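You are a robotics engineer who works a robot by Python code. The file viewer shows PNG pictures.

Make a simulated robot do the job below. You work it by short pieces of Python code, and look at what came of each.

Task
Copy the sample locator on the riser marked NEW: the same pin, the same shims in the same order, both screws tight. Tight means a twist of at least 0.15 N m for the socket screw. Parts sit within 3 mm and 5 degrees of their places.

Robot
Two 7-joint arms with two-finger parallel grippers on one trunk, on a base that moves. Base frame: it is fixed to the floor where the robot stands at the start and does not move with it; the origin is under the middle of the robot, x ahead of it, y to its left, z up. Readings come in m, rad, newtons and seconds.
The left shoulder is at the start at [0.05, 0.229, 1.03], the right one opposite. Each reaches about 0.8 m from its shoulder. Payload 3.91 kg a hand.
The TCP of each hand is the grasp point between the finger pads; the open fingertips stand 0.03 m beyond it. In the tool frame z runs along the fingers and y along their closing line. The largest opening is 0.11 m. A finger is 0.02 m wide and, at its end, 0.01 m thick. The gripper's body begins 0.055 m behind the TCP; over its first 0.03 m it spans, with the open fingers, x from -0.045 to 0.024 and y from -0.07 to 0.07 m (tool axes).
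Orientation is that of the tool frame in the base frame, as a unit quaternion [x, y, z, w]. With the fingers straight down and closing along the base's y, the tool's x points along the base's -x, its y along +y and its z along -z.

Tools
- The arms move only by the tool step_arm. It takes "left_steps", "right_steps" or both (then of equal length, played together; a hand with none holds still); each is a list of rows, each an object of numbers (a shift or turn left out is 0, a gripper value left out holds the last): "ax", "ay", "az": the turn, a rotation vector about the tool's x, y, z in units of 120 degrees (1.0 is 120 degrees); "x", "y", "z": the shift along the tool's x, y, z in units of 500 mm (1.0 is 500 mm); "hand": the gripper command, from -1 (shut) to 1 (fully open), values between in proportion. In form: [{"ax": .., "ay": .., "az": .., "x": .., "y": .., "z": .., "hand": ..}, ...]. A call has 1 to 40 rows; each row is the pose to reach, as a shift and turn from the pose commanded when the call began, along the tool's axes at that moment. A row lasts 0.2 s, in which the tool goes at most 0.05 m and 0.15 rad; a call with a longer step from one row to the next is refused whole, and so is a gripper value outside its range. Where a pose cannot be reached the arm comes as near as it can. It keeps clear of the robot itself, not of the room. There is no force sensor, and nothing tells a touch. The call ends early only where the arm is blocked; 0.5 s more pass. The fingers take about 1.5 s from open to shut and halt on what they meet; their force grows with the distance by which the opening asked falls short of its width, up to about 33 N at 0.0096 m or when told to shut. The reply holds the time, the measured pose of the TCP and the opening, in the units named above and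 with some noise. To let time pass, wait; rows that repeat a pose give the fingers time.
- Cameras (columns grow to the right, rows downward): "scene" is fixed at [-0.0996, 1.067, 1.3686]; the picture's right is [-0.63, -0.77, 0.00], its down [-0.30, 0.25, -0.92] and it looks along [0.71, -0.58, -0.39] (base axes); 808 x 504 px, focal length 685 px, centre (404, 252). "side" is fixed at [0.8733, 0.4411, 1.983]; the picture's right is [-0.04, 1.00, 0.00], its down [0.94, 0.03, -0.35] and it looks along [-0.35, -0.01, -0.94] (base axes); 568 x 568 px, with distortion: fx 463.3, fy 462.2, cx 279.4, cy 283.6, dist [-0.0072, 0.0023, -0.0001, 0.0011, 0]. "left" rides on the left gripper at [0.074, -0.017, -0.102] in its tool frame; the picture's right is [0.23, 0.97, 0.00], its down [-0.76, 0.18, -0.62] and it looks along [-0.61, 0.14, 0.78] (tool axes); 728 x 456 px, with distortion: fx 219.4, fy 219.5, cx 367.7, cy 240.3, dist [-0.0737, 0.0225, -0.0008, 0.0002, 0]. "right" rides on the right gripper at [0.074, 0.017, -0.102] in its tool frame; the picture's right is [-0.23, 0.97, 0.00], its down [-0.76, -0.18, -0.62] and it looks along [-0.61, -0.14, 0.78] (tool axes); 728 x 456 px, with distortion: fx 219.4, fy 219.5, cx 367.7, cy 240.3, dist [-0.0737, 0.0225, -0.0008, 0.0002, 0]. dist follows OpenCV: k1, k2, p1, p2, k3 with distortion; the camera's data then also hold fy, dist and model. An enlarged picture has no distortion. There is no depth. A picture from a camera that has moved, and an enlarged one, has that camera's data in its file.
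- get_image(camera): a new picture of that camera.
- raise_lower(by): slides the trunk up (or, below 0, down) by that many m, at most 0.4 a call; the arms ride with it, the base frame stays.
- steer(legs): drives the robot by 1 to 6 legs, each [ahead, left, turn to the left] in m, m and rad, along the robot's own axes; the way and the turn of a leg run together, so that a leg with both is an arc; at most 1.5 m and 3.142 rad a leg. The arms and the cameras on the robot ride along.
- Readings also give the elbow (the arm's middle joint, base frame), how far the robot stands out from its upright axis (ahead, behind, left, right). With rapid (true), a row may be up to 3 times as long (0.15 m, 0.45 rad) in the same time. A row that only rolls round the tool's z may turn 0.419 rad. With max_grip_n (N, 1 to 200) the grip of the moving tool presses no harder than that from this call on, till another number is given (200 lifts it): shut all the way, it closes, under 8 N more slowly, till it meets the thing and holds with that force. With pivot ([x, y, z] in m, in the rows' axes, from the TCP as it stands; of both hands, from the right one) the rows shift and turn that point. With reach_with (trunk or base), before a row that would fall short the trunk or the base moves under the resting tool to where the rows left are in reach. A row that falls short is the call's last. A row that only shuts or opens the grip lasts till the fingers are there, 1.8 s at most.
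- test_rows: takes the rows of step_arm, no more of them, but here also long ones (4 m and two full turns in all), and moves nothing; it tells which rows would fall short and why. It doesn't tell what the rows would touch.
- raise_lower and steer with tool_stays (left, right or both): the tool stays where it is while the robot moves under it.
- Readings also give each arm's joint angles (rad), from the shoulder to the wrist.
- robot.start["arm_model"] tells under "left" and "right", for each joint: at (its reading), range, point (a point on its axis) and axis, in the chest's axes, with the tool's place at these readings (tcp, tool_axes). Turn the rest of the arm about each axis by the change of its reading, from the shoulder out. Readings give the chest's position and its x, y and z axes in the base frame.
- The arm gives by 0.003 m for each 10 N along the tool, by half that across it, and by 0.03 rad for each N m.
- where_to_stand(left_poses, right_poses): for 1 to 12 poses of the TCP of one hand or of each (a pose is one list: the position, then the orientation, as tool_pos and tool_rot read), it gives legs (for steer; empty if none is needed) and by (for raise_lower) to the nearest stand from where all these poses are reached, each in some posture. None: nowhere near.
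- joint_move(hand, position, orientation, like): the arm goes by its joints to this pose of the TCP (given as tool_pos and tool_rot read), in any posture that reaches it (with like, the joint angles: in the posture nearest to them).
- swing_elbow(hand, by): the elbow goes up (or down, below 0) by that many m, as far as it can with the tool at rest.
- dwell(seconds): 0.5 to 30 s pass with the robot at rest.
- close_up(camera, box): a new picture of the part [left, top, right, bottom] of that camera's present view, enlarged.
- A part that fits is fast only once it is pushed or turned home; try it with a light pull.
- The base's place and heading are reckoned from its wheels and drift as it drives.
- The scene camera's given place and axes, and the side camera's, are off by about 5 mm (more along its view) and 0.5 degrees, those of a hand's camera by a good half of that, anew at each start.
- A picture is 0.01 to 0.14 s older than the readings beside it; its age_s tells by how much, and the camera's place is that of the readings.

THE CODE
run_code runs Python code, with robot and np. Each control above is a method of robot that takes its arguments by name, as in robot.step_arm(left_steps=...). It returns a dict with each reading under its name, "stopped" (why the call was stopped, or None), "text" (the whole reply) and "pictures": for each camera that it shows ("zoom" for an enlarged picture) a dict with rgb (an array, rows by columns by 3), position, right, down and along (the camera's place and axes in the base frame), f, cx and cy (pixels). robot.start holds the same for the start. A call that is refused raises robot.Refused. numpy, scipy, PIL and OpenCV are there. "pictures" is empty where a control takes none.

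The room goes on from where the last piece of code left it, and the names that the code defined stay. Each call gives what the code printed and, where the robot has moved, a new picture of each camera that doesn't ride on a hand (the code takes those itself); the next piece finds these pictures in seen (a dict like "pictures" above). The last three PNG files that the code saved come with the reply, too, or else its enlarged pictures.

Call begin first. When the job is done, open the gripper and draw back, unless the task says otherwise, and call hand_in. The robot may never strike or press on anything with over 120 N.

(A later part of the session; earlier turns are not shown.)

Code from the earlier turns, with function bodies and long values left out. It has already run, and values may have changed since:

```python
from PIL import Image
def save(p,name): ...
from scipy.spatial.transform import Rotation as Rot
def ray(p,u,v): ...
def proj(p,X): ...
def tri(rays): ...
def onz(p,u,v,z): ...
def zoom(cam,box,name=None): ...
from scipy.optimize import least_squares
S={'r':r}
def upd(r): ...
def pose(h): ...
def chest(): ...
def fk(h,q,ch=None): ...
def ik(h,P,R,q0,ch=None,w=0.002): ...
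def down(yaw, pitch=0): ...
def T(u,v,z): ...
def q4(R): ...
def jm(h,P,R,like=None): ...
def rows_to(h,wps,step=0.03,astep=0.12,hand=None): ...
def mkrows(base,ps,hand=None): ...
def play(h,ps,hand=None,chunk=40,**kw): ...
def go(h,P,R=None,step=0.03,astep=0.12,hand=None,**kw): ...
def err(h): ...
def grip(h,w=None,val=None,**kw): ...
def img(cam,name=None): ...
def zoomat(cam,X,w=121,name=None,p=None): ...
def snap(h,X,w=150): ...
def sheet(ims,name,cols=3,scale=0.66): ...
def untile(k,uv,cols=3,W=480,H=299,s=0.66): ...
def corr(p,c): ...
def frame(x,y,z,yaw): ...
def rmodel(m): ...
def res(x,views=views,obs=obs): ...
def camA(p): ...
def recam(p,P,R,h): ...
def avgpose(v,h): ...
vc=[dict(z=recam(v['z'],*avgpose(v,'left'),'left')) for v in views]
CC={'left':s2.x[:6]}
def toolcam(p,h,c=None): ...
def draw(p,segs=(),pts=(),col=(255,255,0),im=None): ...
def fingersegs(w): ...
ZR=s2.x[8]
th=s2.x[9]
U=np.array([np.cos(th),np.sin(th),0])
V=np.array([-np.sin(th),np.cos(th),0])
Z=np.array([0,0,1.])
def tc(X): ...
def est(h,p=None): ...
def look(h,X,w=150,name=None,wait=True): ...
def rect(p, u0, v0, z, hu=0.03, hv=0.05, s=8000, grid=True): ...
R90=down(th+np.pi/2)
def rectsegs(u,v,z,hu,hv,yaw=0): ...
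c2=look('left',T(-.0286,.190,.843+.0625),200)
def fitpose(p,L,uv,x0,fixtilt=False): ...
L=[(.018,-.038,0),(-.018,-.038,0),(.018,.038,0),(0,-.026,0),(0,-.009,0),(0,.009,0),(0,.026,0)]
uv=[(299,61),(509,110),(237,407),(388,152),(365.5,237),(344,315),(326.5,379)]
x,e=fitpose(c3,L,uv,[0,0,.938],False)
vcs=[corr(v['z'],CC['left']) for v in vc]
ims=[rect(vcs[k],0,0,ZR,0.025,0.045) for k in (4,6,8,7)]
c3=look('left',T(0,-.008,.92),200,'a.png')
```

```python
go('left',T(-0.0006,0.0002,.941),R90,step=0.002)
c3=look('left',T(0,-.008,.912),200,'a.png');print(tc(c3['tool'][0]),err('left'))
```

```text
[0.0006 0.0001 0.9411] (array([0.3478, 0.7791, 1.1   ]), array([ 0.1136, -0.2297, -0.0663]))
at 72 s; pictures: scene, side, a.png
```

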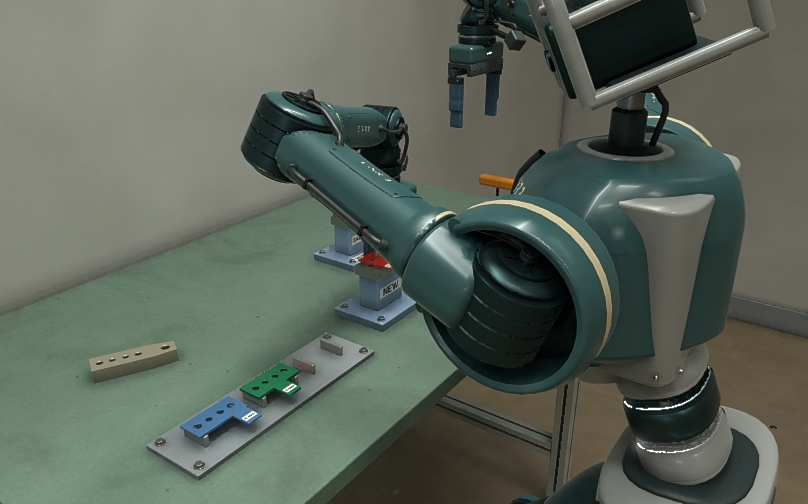

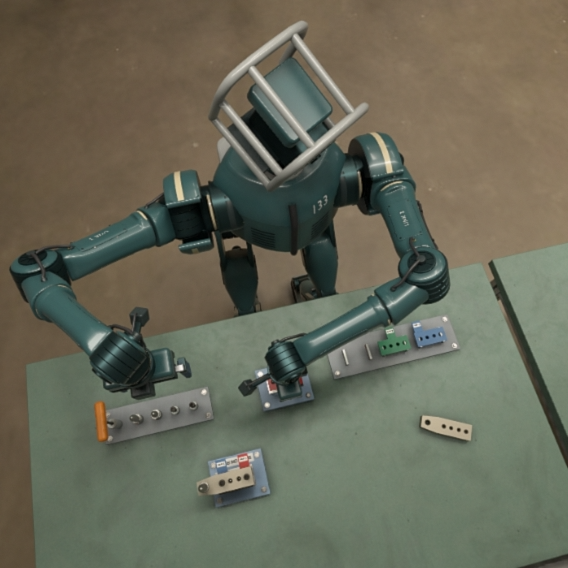

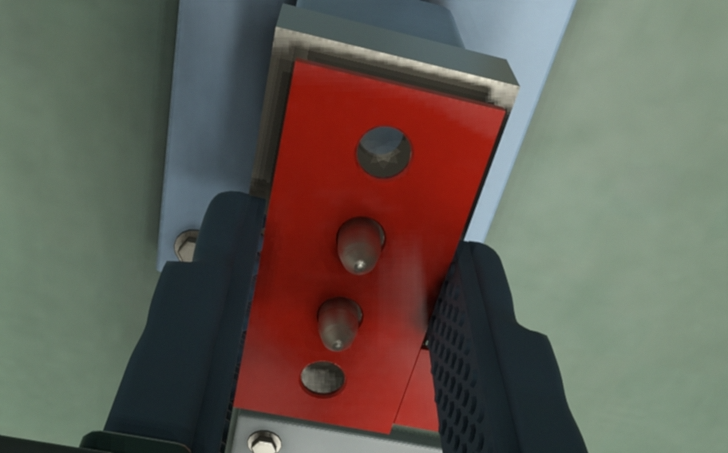

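```python
print(grip('left',0.052))
go('left',T(-0.0006,0.0002,.985),R90,step=0.012)
c3=look('left',T(-.005,0,.912),160)
Image.fromarray(draw(c3,rectsegs(0,0,ZR+.002,.018,.038))).save('a.png')
go('left',T(-.0286,.2,.985),R90)
go('left',T(-.0286,.384,.91),R90)
zoom('scene',[345,235,425,295],'b.png')
b=look('left',T(-.032,.384,.844),180)
Image.fromarray(draw(b,rectsegs(-.0286,.384,.844,.018,.038))).save('c.png')
```

```text
0.0515
at 78 s; pictures: scene, side, a.png, b.png, c.png
```

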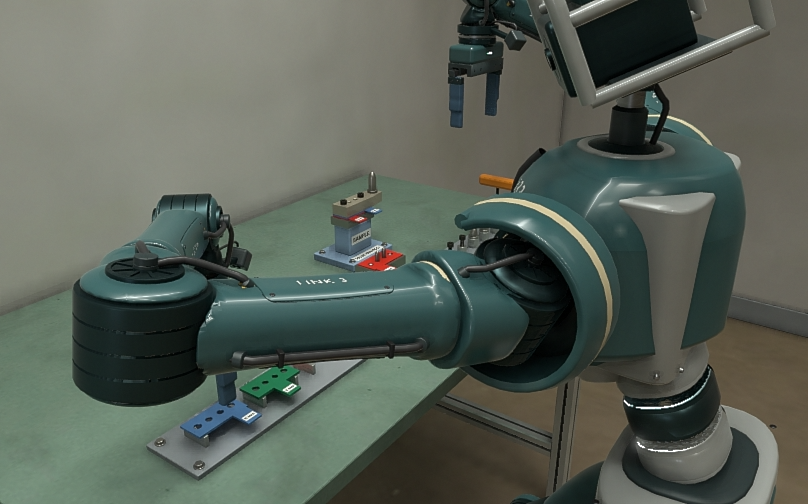

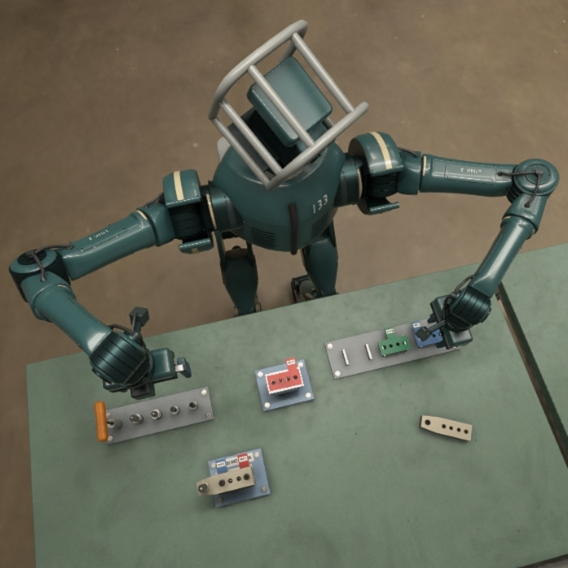

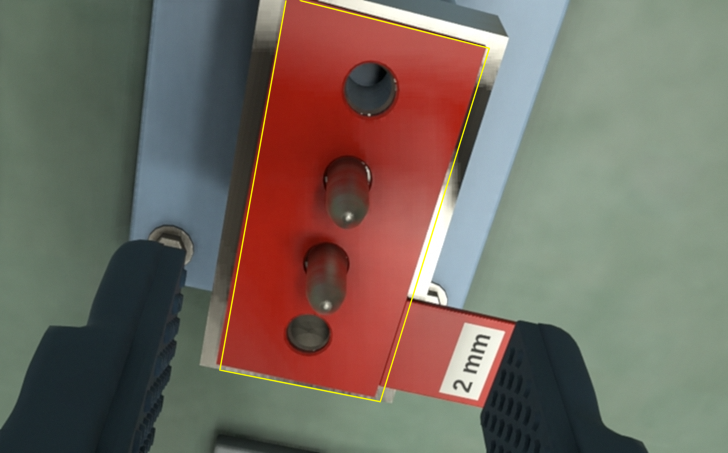

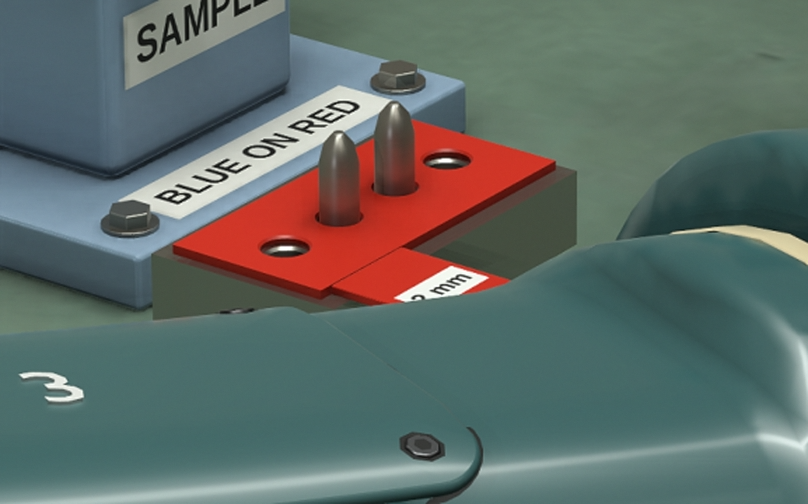

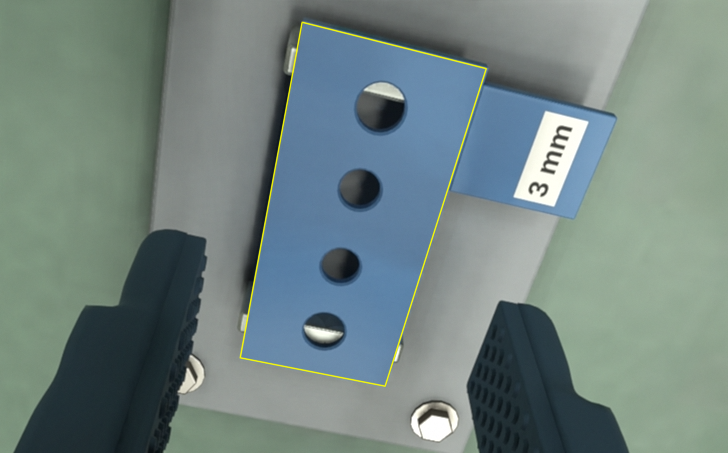

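```python
go('left',T(-.0289,.3840,.885),R90,step=0.012)
go('left',T(-.0289,.3840,.8675),R90,step=0.006)
c_=look('left',T(-.0286,.380,.844),200)
Image.fromarray(draw(c_,rectsegs(-.0286,.384,.844,.018,.038))).save('a.png');print(tc(c_['tool'][0]))
zoom('scene',[170,370,290,460],'b.png');
```

```text
[-0.0283  0.3838  0.8679]
at 80 s; pictures: scene, side, a.png, b.png
```

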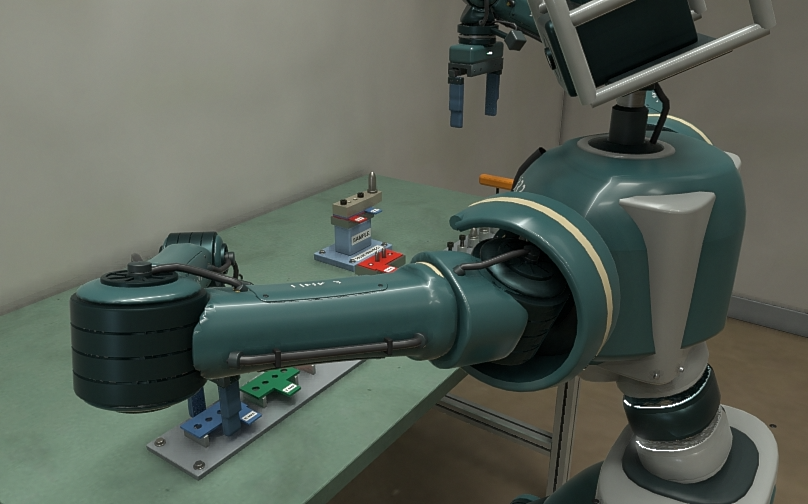

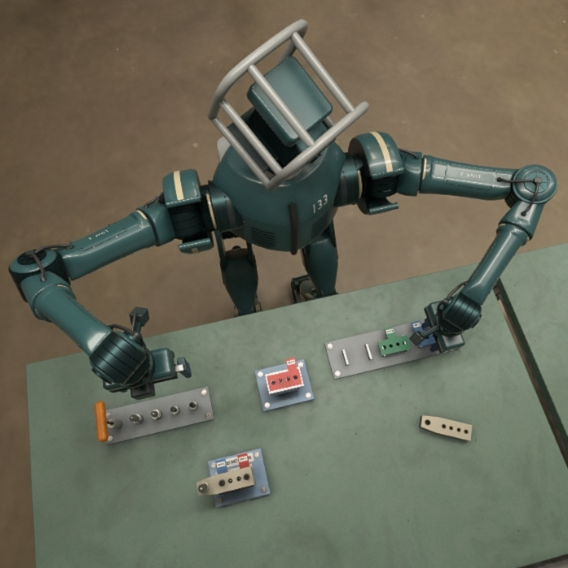

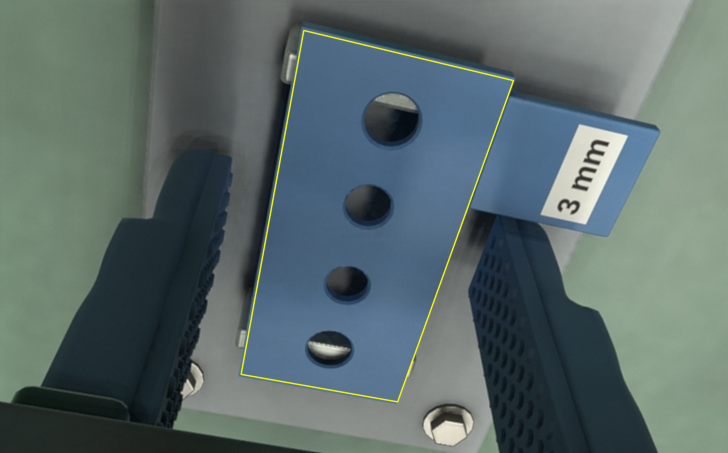

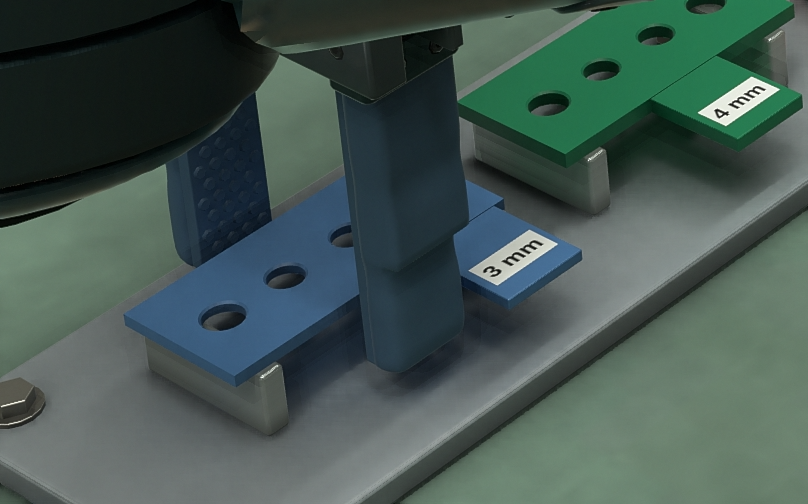

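```python
print(grip('left',val=-1,max_grip_n=15));r=upd(robot.dwell(seconds=0.7));print(r['left_grip_width'])
go('left',T(-.0289,.384,.885),R90,step=0.005)
go('left',T(-.0289,.384,.93),R90,step=0.02)
go('left',T(-.02,.2,.99),R90)
go('left',T(-0.0006,0.0002,.99),R90)
go('left',T(-0.0006,0.0002,.962),R90,step=0.01)
c3=look('left',T(0,-.008,.925),200,'a.png');print(tc(c3['tool'][0]),S['r']['left_grip_width'])
```

```text
0.0358
0.0358
[-0.0005  0.0001  0.9624] 0.0358
at 90 s; pictures: scene, side, a.png
```

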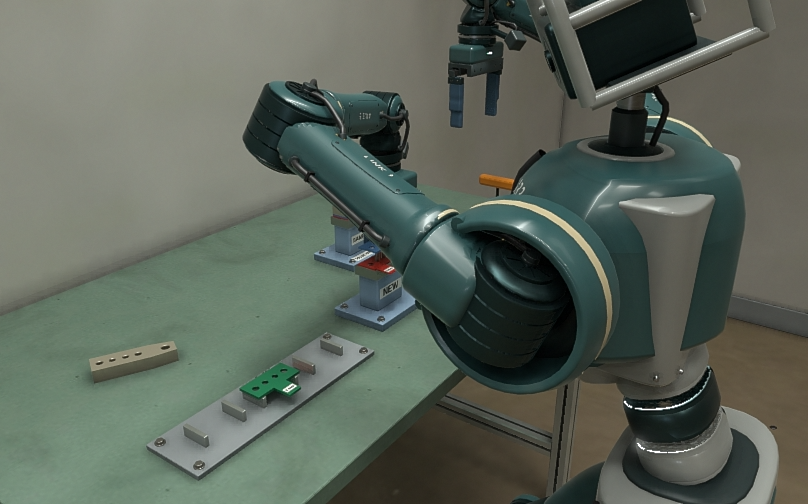

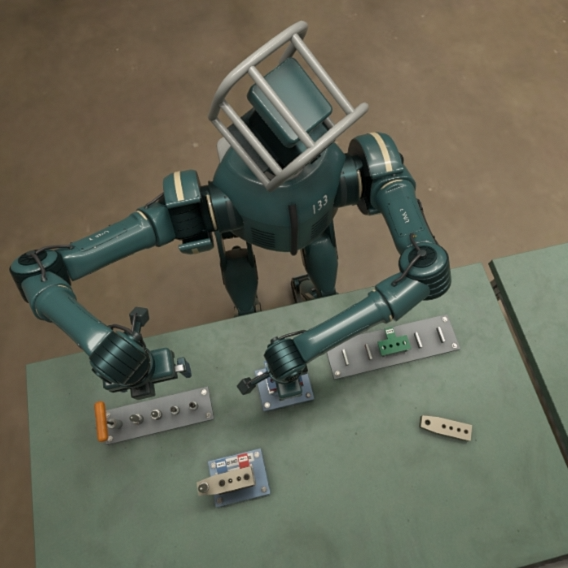

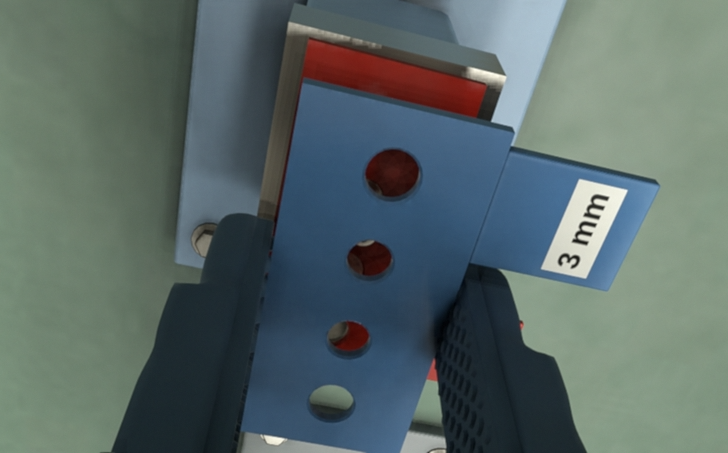

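```python
r1=tc(onz(c3,288,22,ZR));r2=tc(onz(c3,506,76,ZR));rc=(r1+r2)/2+[0,.0399,0];print(r1*1000,r2*1000,rc*1000)
uv=[(302,82),(514,133),(241,431),(392.5,175),(370,260),(349,339),(331,403.5)]
x,e=fitpose(c3,L,uv,[0,0,.938],False);print(x,e,(x[:3]-tc(c3['tool'][0]))*1000)
d=rc[:2]-x[:2];print(d*1000)
uu,vv=-0.0006+d[0],0.0002+d[1]
if np.abs(d).max()<0.003:
    go('left',T(uu,vv,.962),R90);go('left',T(uu,vv,.951),R90,step=0.003)
c3=look('left',T(0,-.008,.92),200,'a.png');print(tc(c3['tool'][0]))
```

```text
[ 22.3205 -39.5762 909.6626] [-21.3162 -39.6413 909.6626] [  0.5022   0.2913 909.6626]
[-0.0007 -0.0006  0.9398  0.0114  0.004   0.0036] 0.5809552563406778 [ -0.2367  -0.7017 -22.5548]
[1.2078 0.8521]
[0.0009 0.0008 0.9512]
at 92 s; pictures: scene, side, a.png
```

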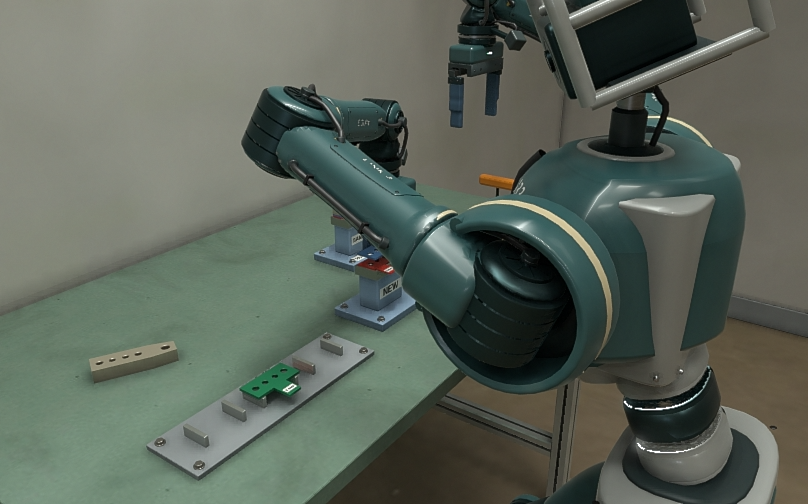

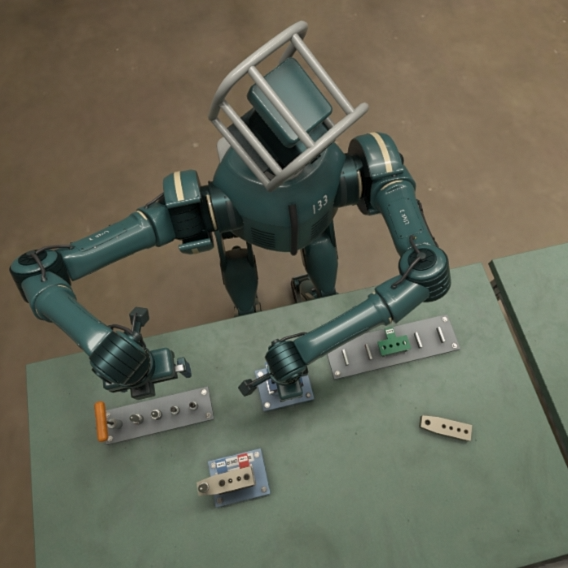

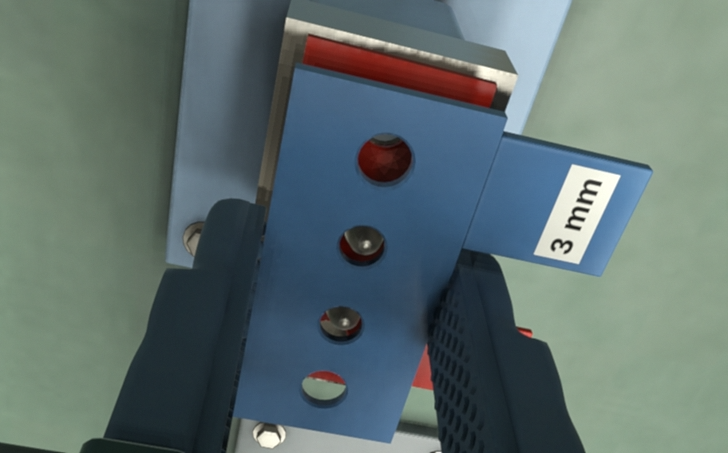

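```python
uu-=0.0005;vv-=0.0002
go('left',T(uu,vv,.951),R90);go('left',T(uu,vv,.9425),R90,step=0.002)
c3=look('left',T(0,-.008,.915),200,'a.png');print(tc(c3['tool'][0]))
```

```text
[0.0004 0.0009 0.9425]
at 94 s; pictures: scene, side, a.png
```

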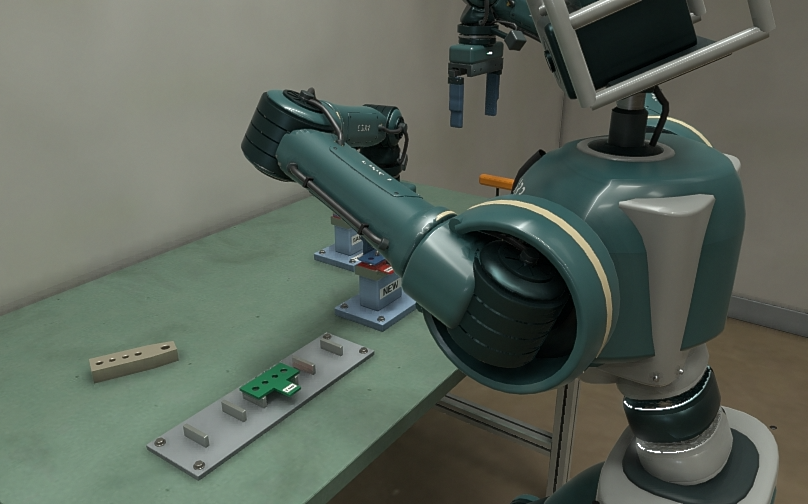

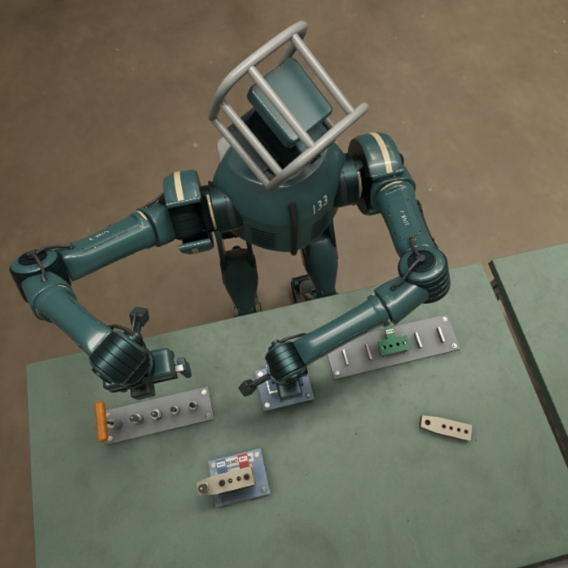

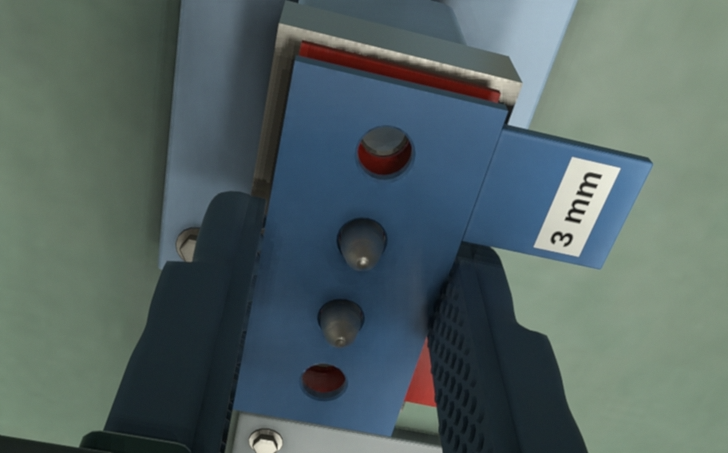

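```python
go('left',T(uu,vv,.9410),R90,step=0.002)
print(grip('left',0.056))
go('left',T(uu,vv,.99),R90,step=0.012)
c3=look('left',T(-.005,-0.005,.912),160)
Image.fromarray(draw(c3,rectsegs(0,0,ZR+.005,.018,.038))).save('a.png')
Rb=down(th+np.radians(63))
for zz in (0.92,0.85): print(ik('left',T(.19,.36,zz),Rb,S['r']['left_joint angles']))
go('left',T(.03,.2,.99),Rb)
r=go('left',T(.188,.352,.92),Rb);print(r['left_joint angles'],r['chest position'],err('left'))
zoom('scene',[345,235,425,295],'b.png')
b=look('left',T(.185,.345,.84),210,'c.png')
```

```text
0.0556
(array([ 1.7747,  0.4761, -1.9431,  0.8643, -1.2522,  1.4823, -1.7012]), np.float64(4.878148836728637e-05))
(array([ 1.6609,  0.4698, -1.9693,  0.8589, -1.271 ,  1.3574, -1.7007]), np.float64(4.994629904620609e-05))
[1.756, 0.492, -1.881, 0.908, -1.3, 1.499, -1.66] [0.2794, 0.4075, 1.0808] (array([-1.3546, -0.2116, -0.5   ]), array([-0.3952,  0.1203,  0.2122]))
at 102 s; pictures: scene, side, a.png, b.png, c.png
```

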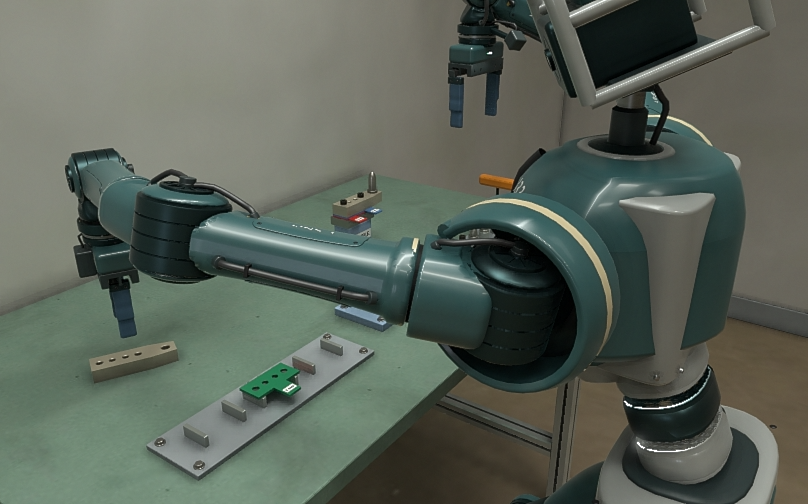

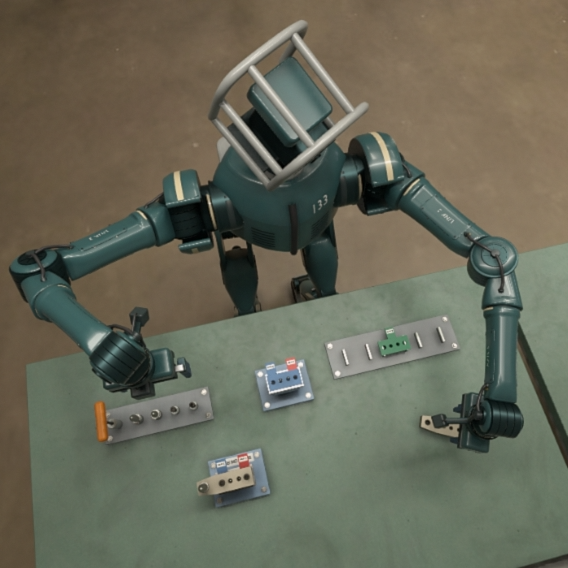

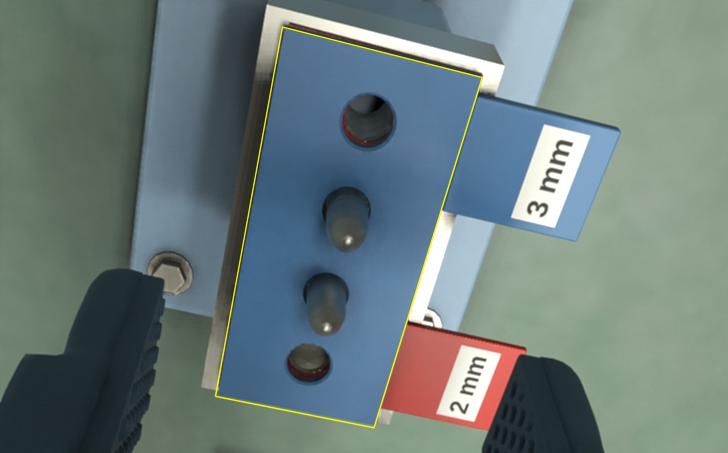

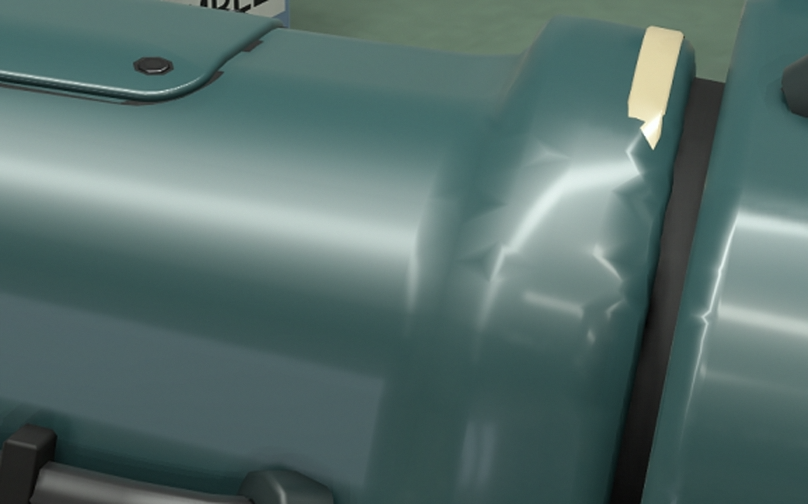

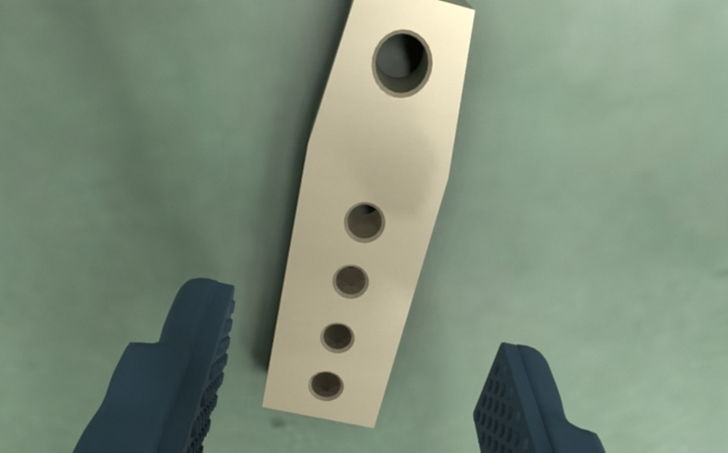

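```python
go('left',T(.183,.342,.92),down(th+np.radians(-10)))
a=look('left',T(.185,.345,.835),200,'a.png');print(S['r']['left_joint angles'])
```

```text
[1.749, 0.49, -1.848, 0.934, -1.326, 1.511, -2.899]
at 105 s; pictures: scene, side, a.png
```

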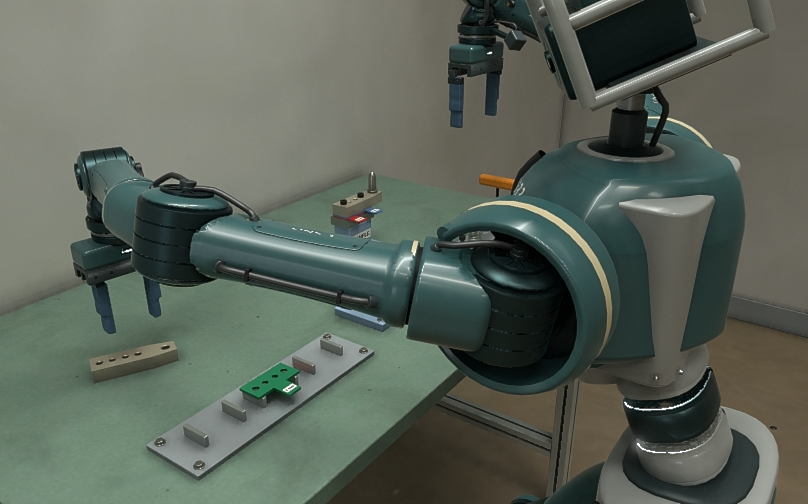

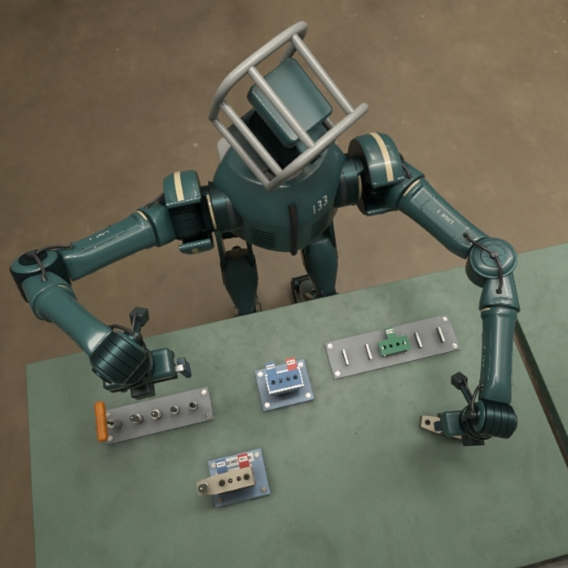

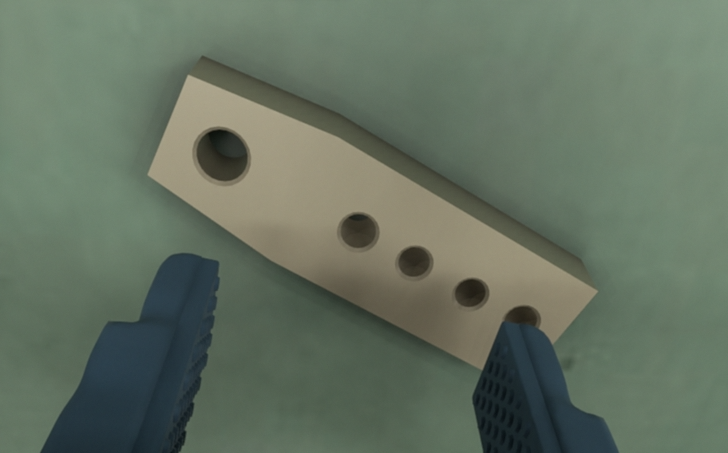

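```python
B={}
for n,ua,ub in [('pin',(221.5,155.5),(402,63.5)),('h1',(358.5,232),(365,222)),('h2',(414.5,262.5),(350.5,281.5)),('h3',(471,294),(337.5,338)),('nose',(188,74),(475,10)),('tail',(598,292),(374,428)),('sh_n',(335,135),(449,178)),('sh_f',(271,261),(308,142))]:
    X,e=tri([ray(a,*ua),ray(b,*ub)]);B[n]=tc(X);print(n,tc(X)*1000,np.round(e[0]*1000,2))
ZB=np.mean([v[2] for v in B.values()]);print(ZB)
for n,ub in [('h4',(326,386)),('tailf',(262,406))]: B[n]=tc(onz(b,*ub,ZB));print(n,B[n]*1000)
dv=(B['h4']-B['pin'])[:2];dv/=np.linalg.norm(dv);yb=np.arctan2(dv[1],dv[0])-np.pi/2;print(np.degrees(yb))
cb=(B['h1']+B['h2']+B['h3']+B['h4'])/4;print(cb)
du=np.array([dv[1],-dv[0]])
for n,v in B.items(): print(n,np.round([(v-cb)[:2]@du*1000,(v-cb)[:2]@dv*1000],1))
# height: bottom corner under the nose corner
o,d=ray(a,202,56);X,e=tri([(o,d),(T(*B['nose']),Z)]);print(tc(X),e)
o,d=ray(a,582,258);X,e=tri([(o,d),(T(*B['tail']),Z)]);print(tc(X),e)
```

```text
pin [166.8623 308.9117 835.7566] 0.04
h1 [184.1719 343.3494 836.0887] 0.09
h2 [192.0427 358.8478 835.7557] 0.05
h3 [200.1963 375.1691 836.0093] 0.01
nose [148.7796 302.2793 836.2528] 0.04
tail [197.0692 409.1647 836.9515] 0.08
sh_n [160.2909 336.6248 837.2881] 0.38
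sh_f [193.3499 320.4976 836.1762] 0.27
0.8362848583728298
h4 [207.9536 390.3968 836.2849]
tailf [229.6935 392.8231 836.2849]
-26.760874338937384
[0.1961 0.3669 0.836 ]
pin [  0. -65.]
h1 [ -0.  -26.4]
h2 [ 0. -9.]
h3 [-0.   9.2]
nose [-13.1 -79. ]
tail [-18.1  38.1]
sh_n [-18.3 -43.2]
sh_f [ 18.5 -42.7]
h4 [ 0.  26.3]
tailf [18.3 38.2]
[0.1488 0.3024 0.8173] [9.68557478629919e-05, 9.685574786281221e-05]
[0.1969 0.4093 0.8162] [0.00021451384020501418, 0.00021451384020499095]
at 105 s; pictures: none, as the robot has not moved
```

```python
Rb=down(th+np.pi/2+yb)
g=cb[:2]-0.016*dv
go('left',T(*g,.92),Rb)
go('left',T(*g,.88),Rb,step=0.015)
go('left',T(*g,.8505),Rb,step=0.006)
c_=look('left',T(*(cb[:2]-0.028*dv),ZB),260)
BL=np.array([(-.013,-.079,0),(-.018,-.043,0),(-.018,.038,0),(.018,.038,0),(.018,-.043,0),(.013,-.079,0),(-.013,-.079,0)])
Image.fromarray(draw(c_,[frame(*T(*cb[:2],ZB),th+yb)(BL)])).save('a.png');print(tc(c_['tool'][0]),g,err('left'))
zoom('scene',[70,300,200,400],'b.png');
```

```text
[0.1891 0.3532 0.8506] [0.1889 0.3527] (array([ 1.3695, -0.2823,  0.    ]), array([-0.2498, -0.0574, -0.2767]))
at 110 s; pictures: scene, side, a.png, b.png
```

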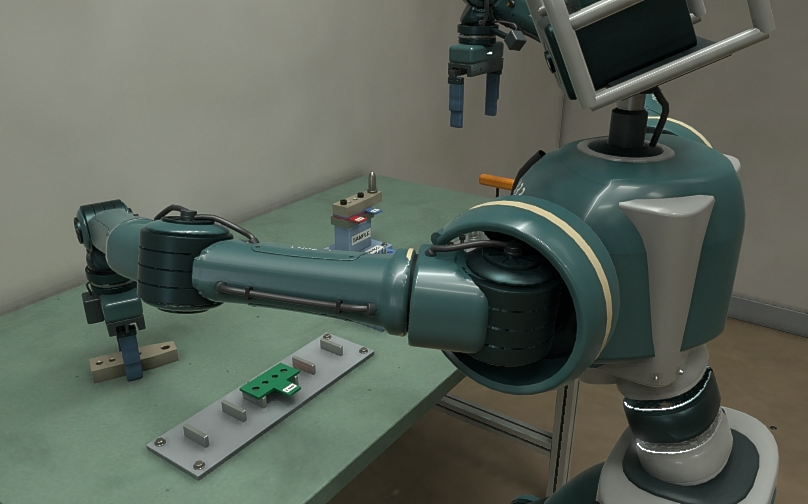

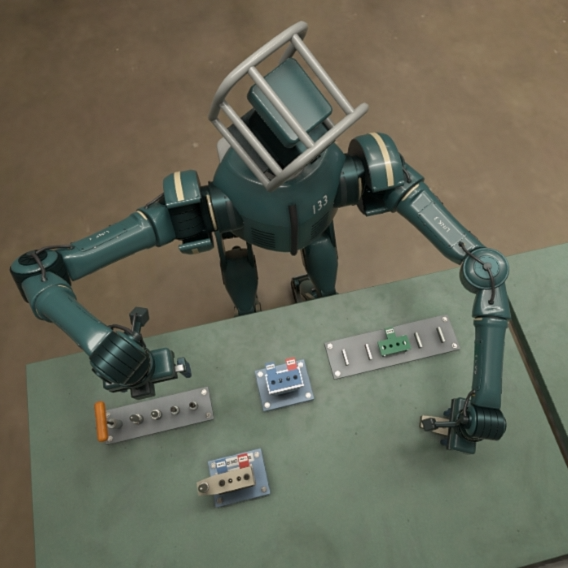

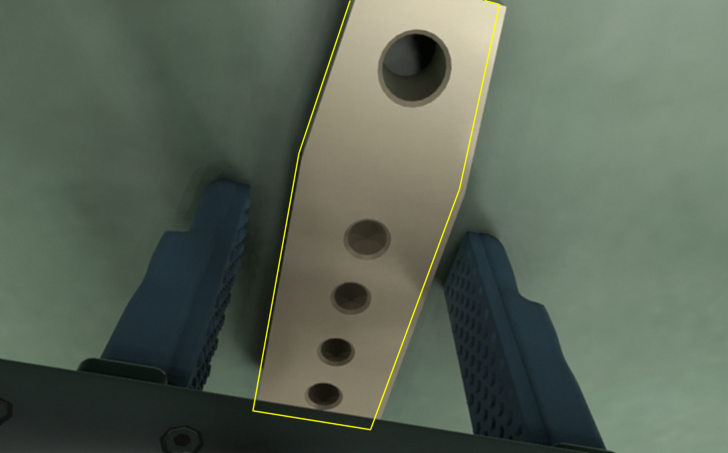

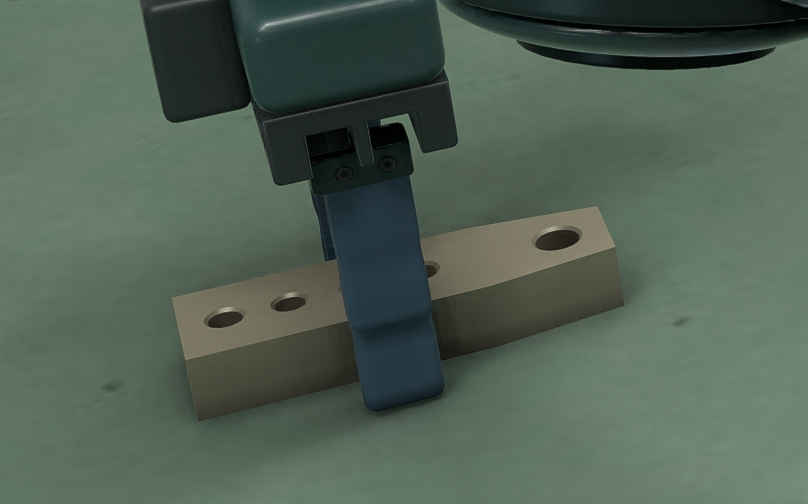

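```python
g=g-0.0012*du
go('left',T(*g,.8505),Rb)
print(grip('left',val=-1,max_grip_n=200));r=upd(robot.dwell(seconds=0.7));print(r['left_grip_width'])
go('left',T(*g,.865),Rb,step=0.004)
go('left',T(*g,.93),Rb,step=0.02)
c1=look('left',T(*(cb[:2]-0.035*dv),ZB+.0795),280,'a.png');print(S['r']['left_grip_width'],err('left'))
zoom('scene',[60,260,190,360],'b.png');
```

```text
0.0359
0.0359
0.0359 (array([ 1.6475,  1.4886, -0.6   ]), array([-0.2343,  0.104 , -0.2767]))
at 115 s; pictures: scene, side, a.png, b.png
```

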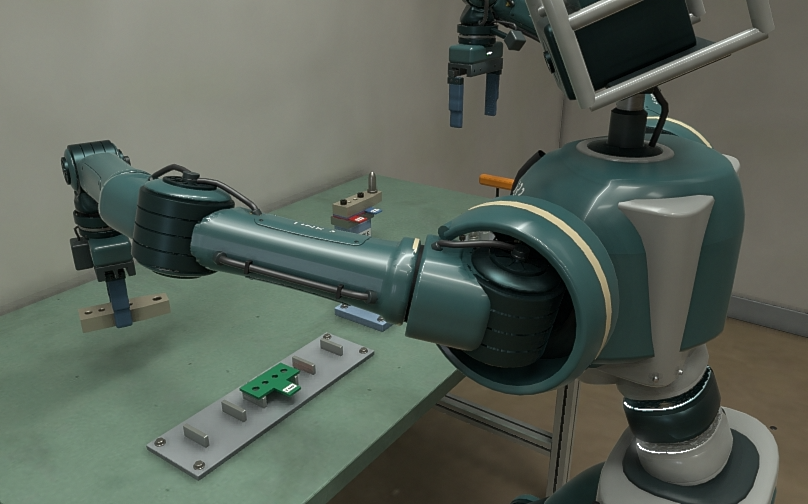

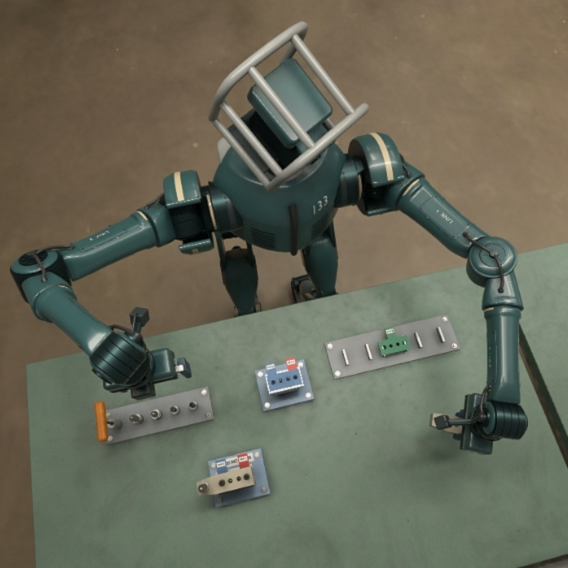

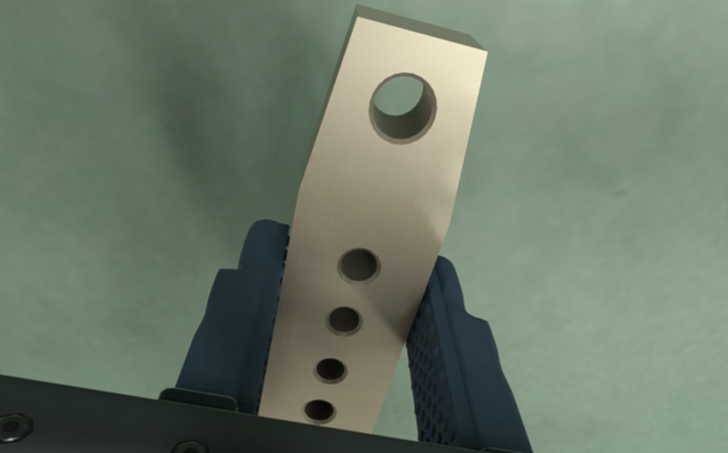

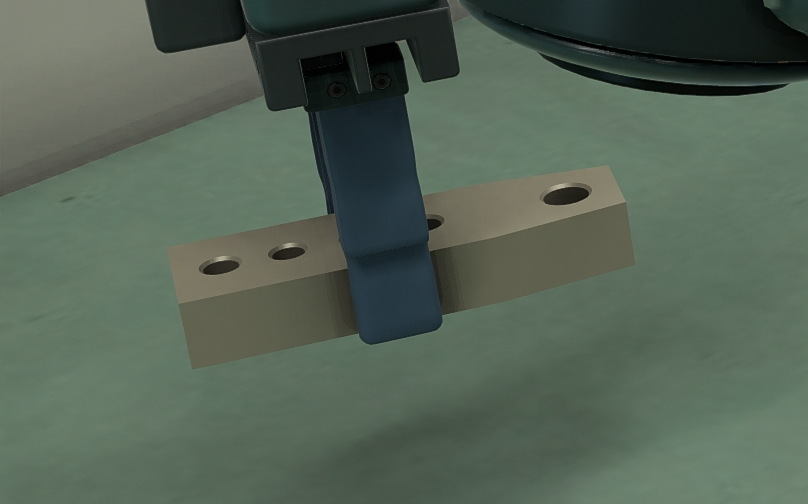

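```python
go('left',T(*g,1.0),Rb,step=0.02)
go('left',T(0.02,0.1,1.0),R90,step=0.025)
go('left',T(0,-0.016,1.0),R90,step=0.02)
go('left',T(0,-0.016,.975),R90,step=0.008)
c3=look('left',T(0,-.035,.955),280,'a.png');print(tc(c3['tool'][0]),S['r']['left_grip_width'])
c4=look('left',T(-0.01,-.035,.915),150,'b.png',wait=False)
zoom('scene',[330,215,430,300],'c.png');
```

```text
[-0.0004 -0.0164  0.9748] 0.0359
at 124 s; pictures: scene, side, a.png, b.png, c.png
```

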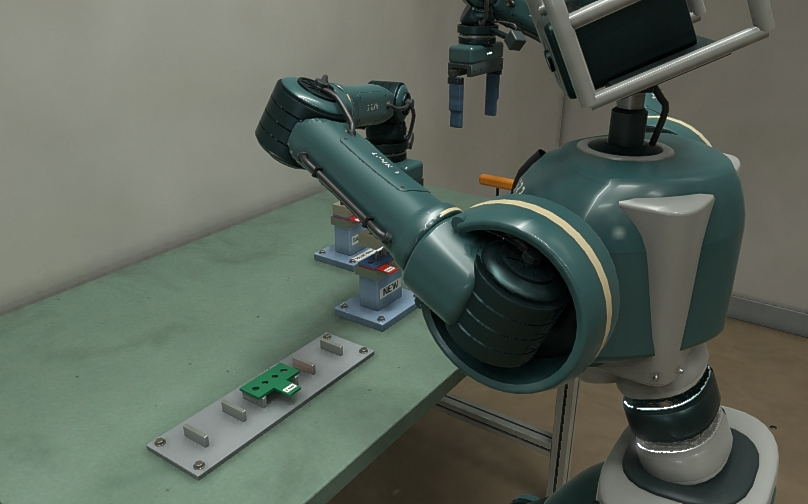

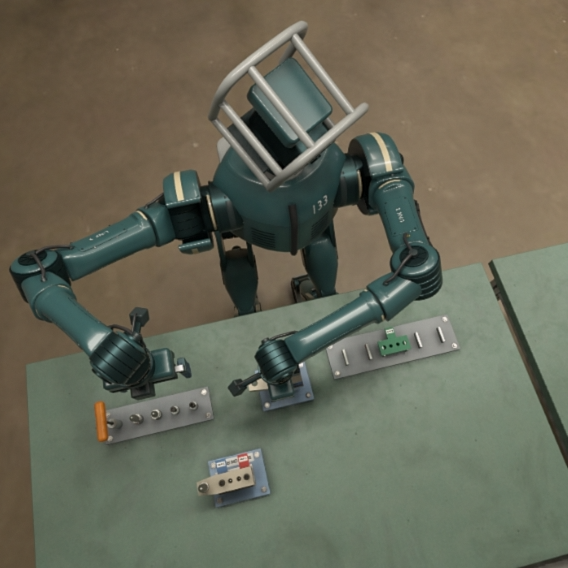

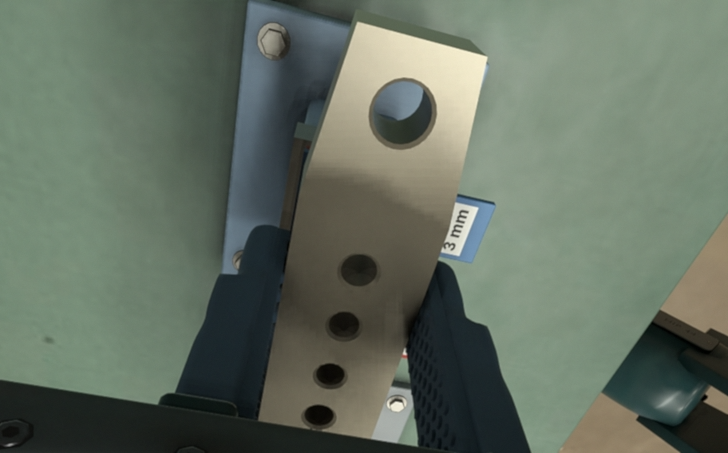

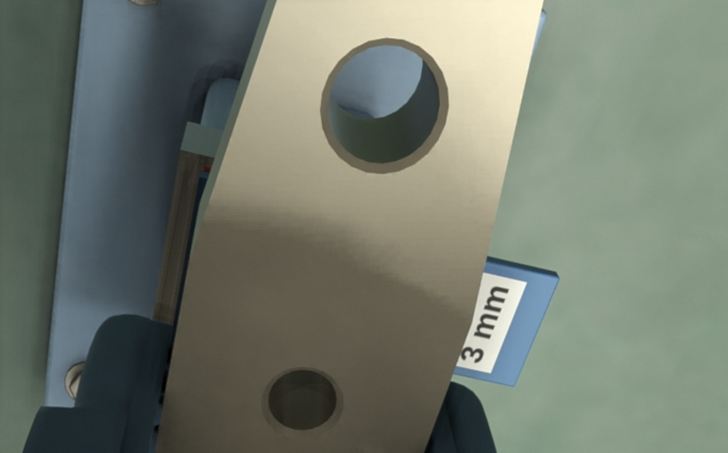

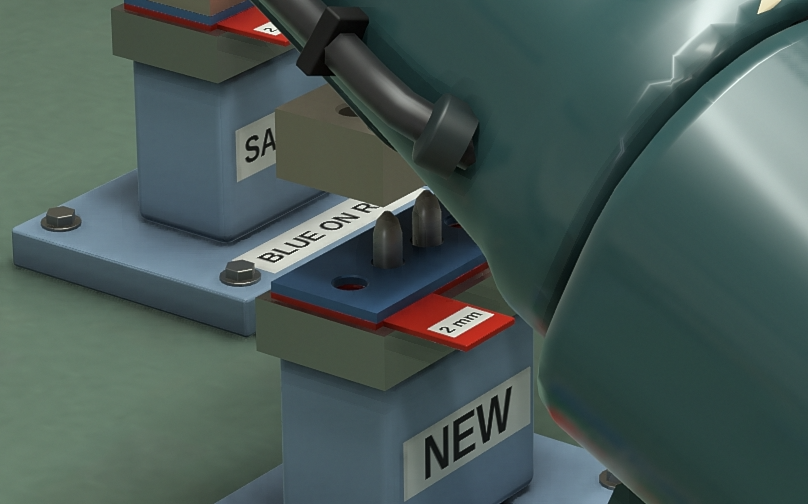

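```python
print('riser far corner',tc(onz(c4,181,150,ZR))*1000,'expect 21.9,-39.9')
print('tab',tc(onz(c4,559,276,ZR+.005))*1000,tc(onz(c4,515,386,ZR+.005))*1000,'expect -46,-35 / -46,-13')
LB=[(0,-.065,0),(0,-.026,0),(0,-.009,0),(0,.009,0),(0,.026,0),(-.013,-.079,0),(.013,-.079,0),(0.013,-.079,-.02),(-0.013,-.079,-.02)]
uv=[(403,113.5),(359,271),(343.5,327),(329.5,377),(318.5,417),(487,57),(357,22),(357,10),(471,40)]
for ft in (False,True):
    x,e=fitpose(c3,LB,uv,[0,0,.96],ft);print(x,e,(x[:3]-tc(c3['tool'][0]))*1000)
uv1=[(403,108),(359,265.5),(344,321),(330,371),(319,411.5),(487.5,52),(357,17),(357,4),(472,35)]
def fitpose_y(p,L,uv,x0,yaw0):
    L=np.array(L,float);uv=np.array(uv,float)
    def f(x):
        R=Rot.from_euler('z',yaw0+x[5]).as_matrix()@Rot.from_rotvec([x[3],x[4],0]).as_matrix()
        return (proj(p,T(*x[:3])+(L@R.T)@np.array([U,V,Z]))-uv).ravel()
    s=least_squares(f,np.r_[x0,0,0,0],x_scale=0.001);return s.x,np.sqrt(np.mean(s.fun**2))
print(fitpose_y(c1,LB,uv1,[*cb[:2],.915],yb))
```

```text
riser far corner [ 21.9196 -39.861  909.6626] expect 21.9,-39.9
tab [-44.6206 -35.3998 914.6626] [-45.0322 -13.731  914.6626] expect -46,-35 / -46,-13
[-0.0008 -0.0009  0.9614  0.0099  0.0156 -0.0001] 0.7821866828980905 [ -0.3822  15.4892 -13.375 ]
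[-0.0008 -0.0009  0.9614 -0.      0.     -0.0007] 0.9469338516228387 [ -0.3701  15.4773 -13.4073]
(array([0.1954, 0.3676, 0.9165, 0.0023, 0.0189, 0.0001]), np.float64(0.9203266030990447))
at 124 s; pictures: none, as the robot has not moved
```

```python
uu,vv=0.0009,-0.0152
go('left',T(uu,vv,.975),R90)
go('left',T(uu,vv,.956),R90,step=0.002)
c3=look('left',T(0,-.035,.936),280,'a.png');print(tc(c3['tool'][0]),S['r']['left_grip_width'],err('left'))
zoom('scene',[345,235,425,295],'c.png');
```

```text
[ 0.0006 -0.0154  0.9556] 0.0359 (array([ 0.023 ,  1.0934, -0.3   ]), array([ 0.0692,  0.0914, -0.0663]))
at 127 s; pictures: scene, side, a.png, c.png
```

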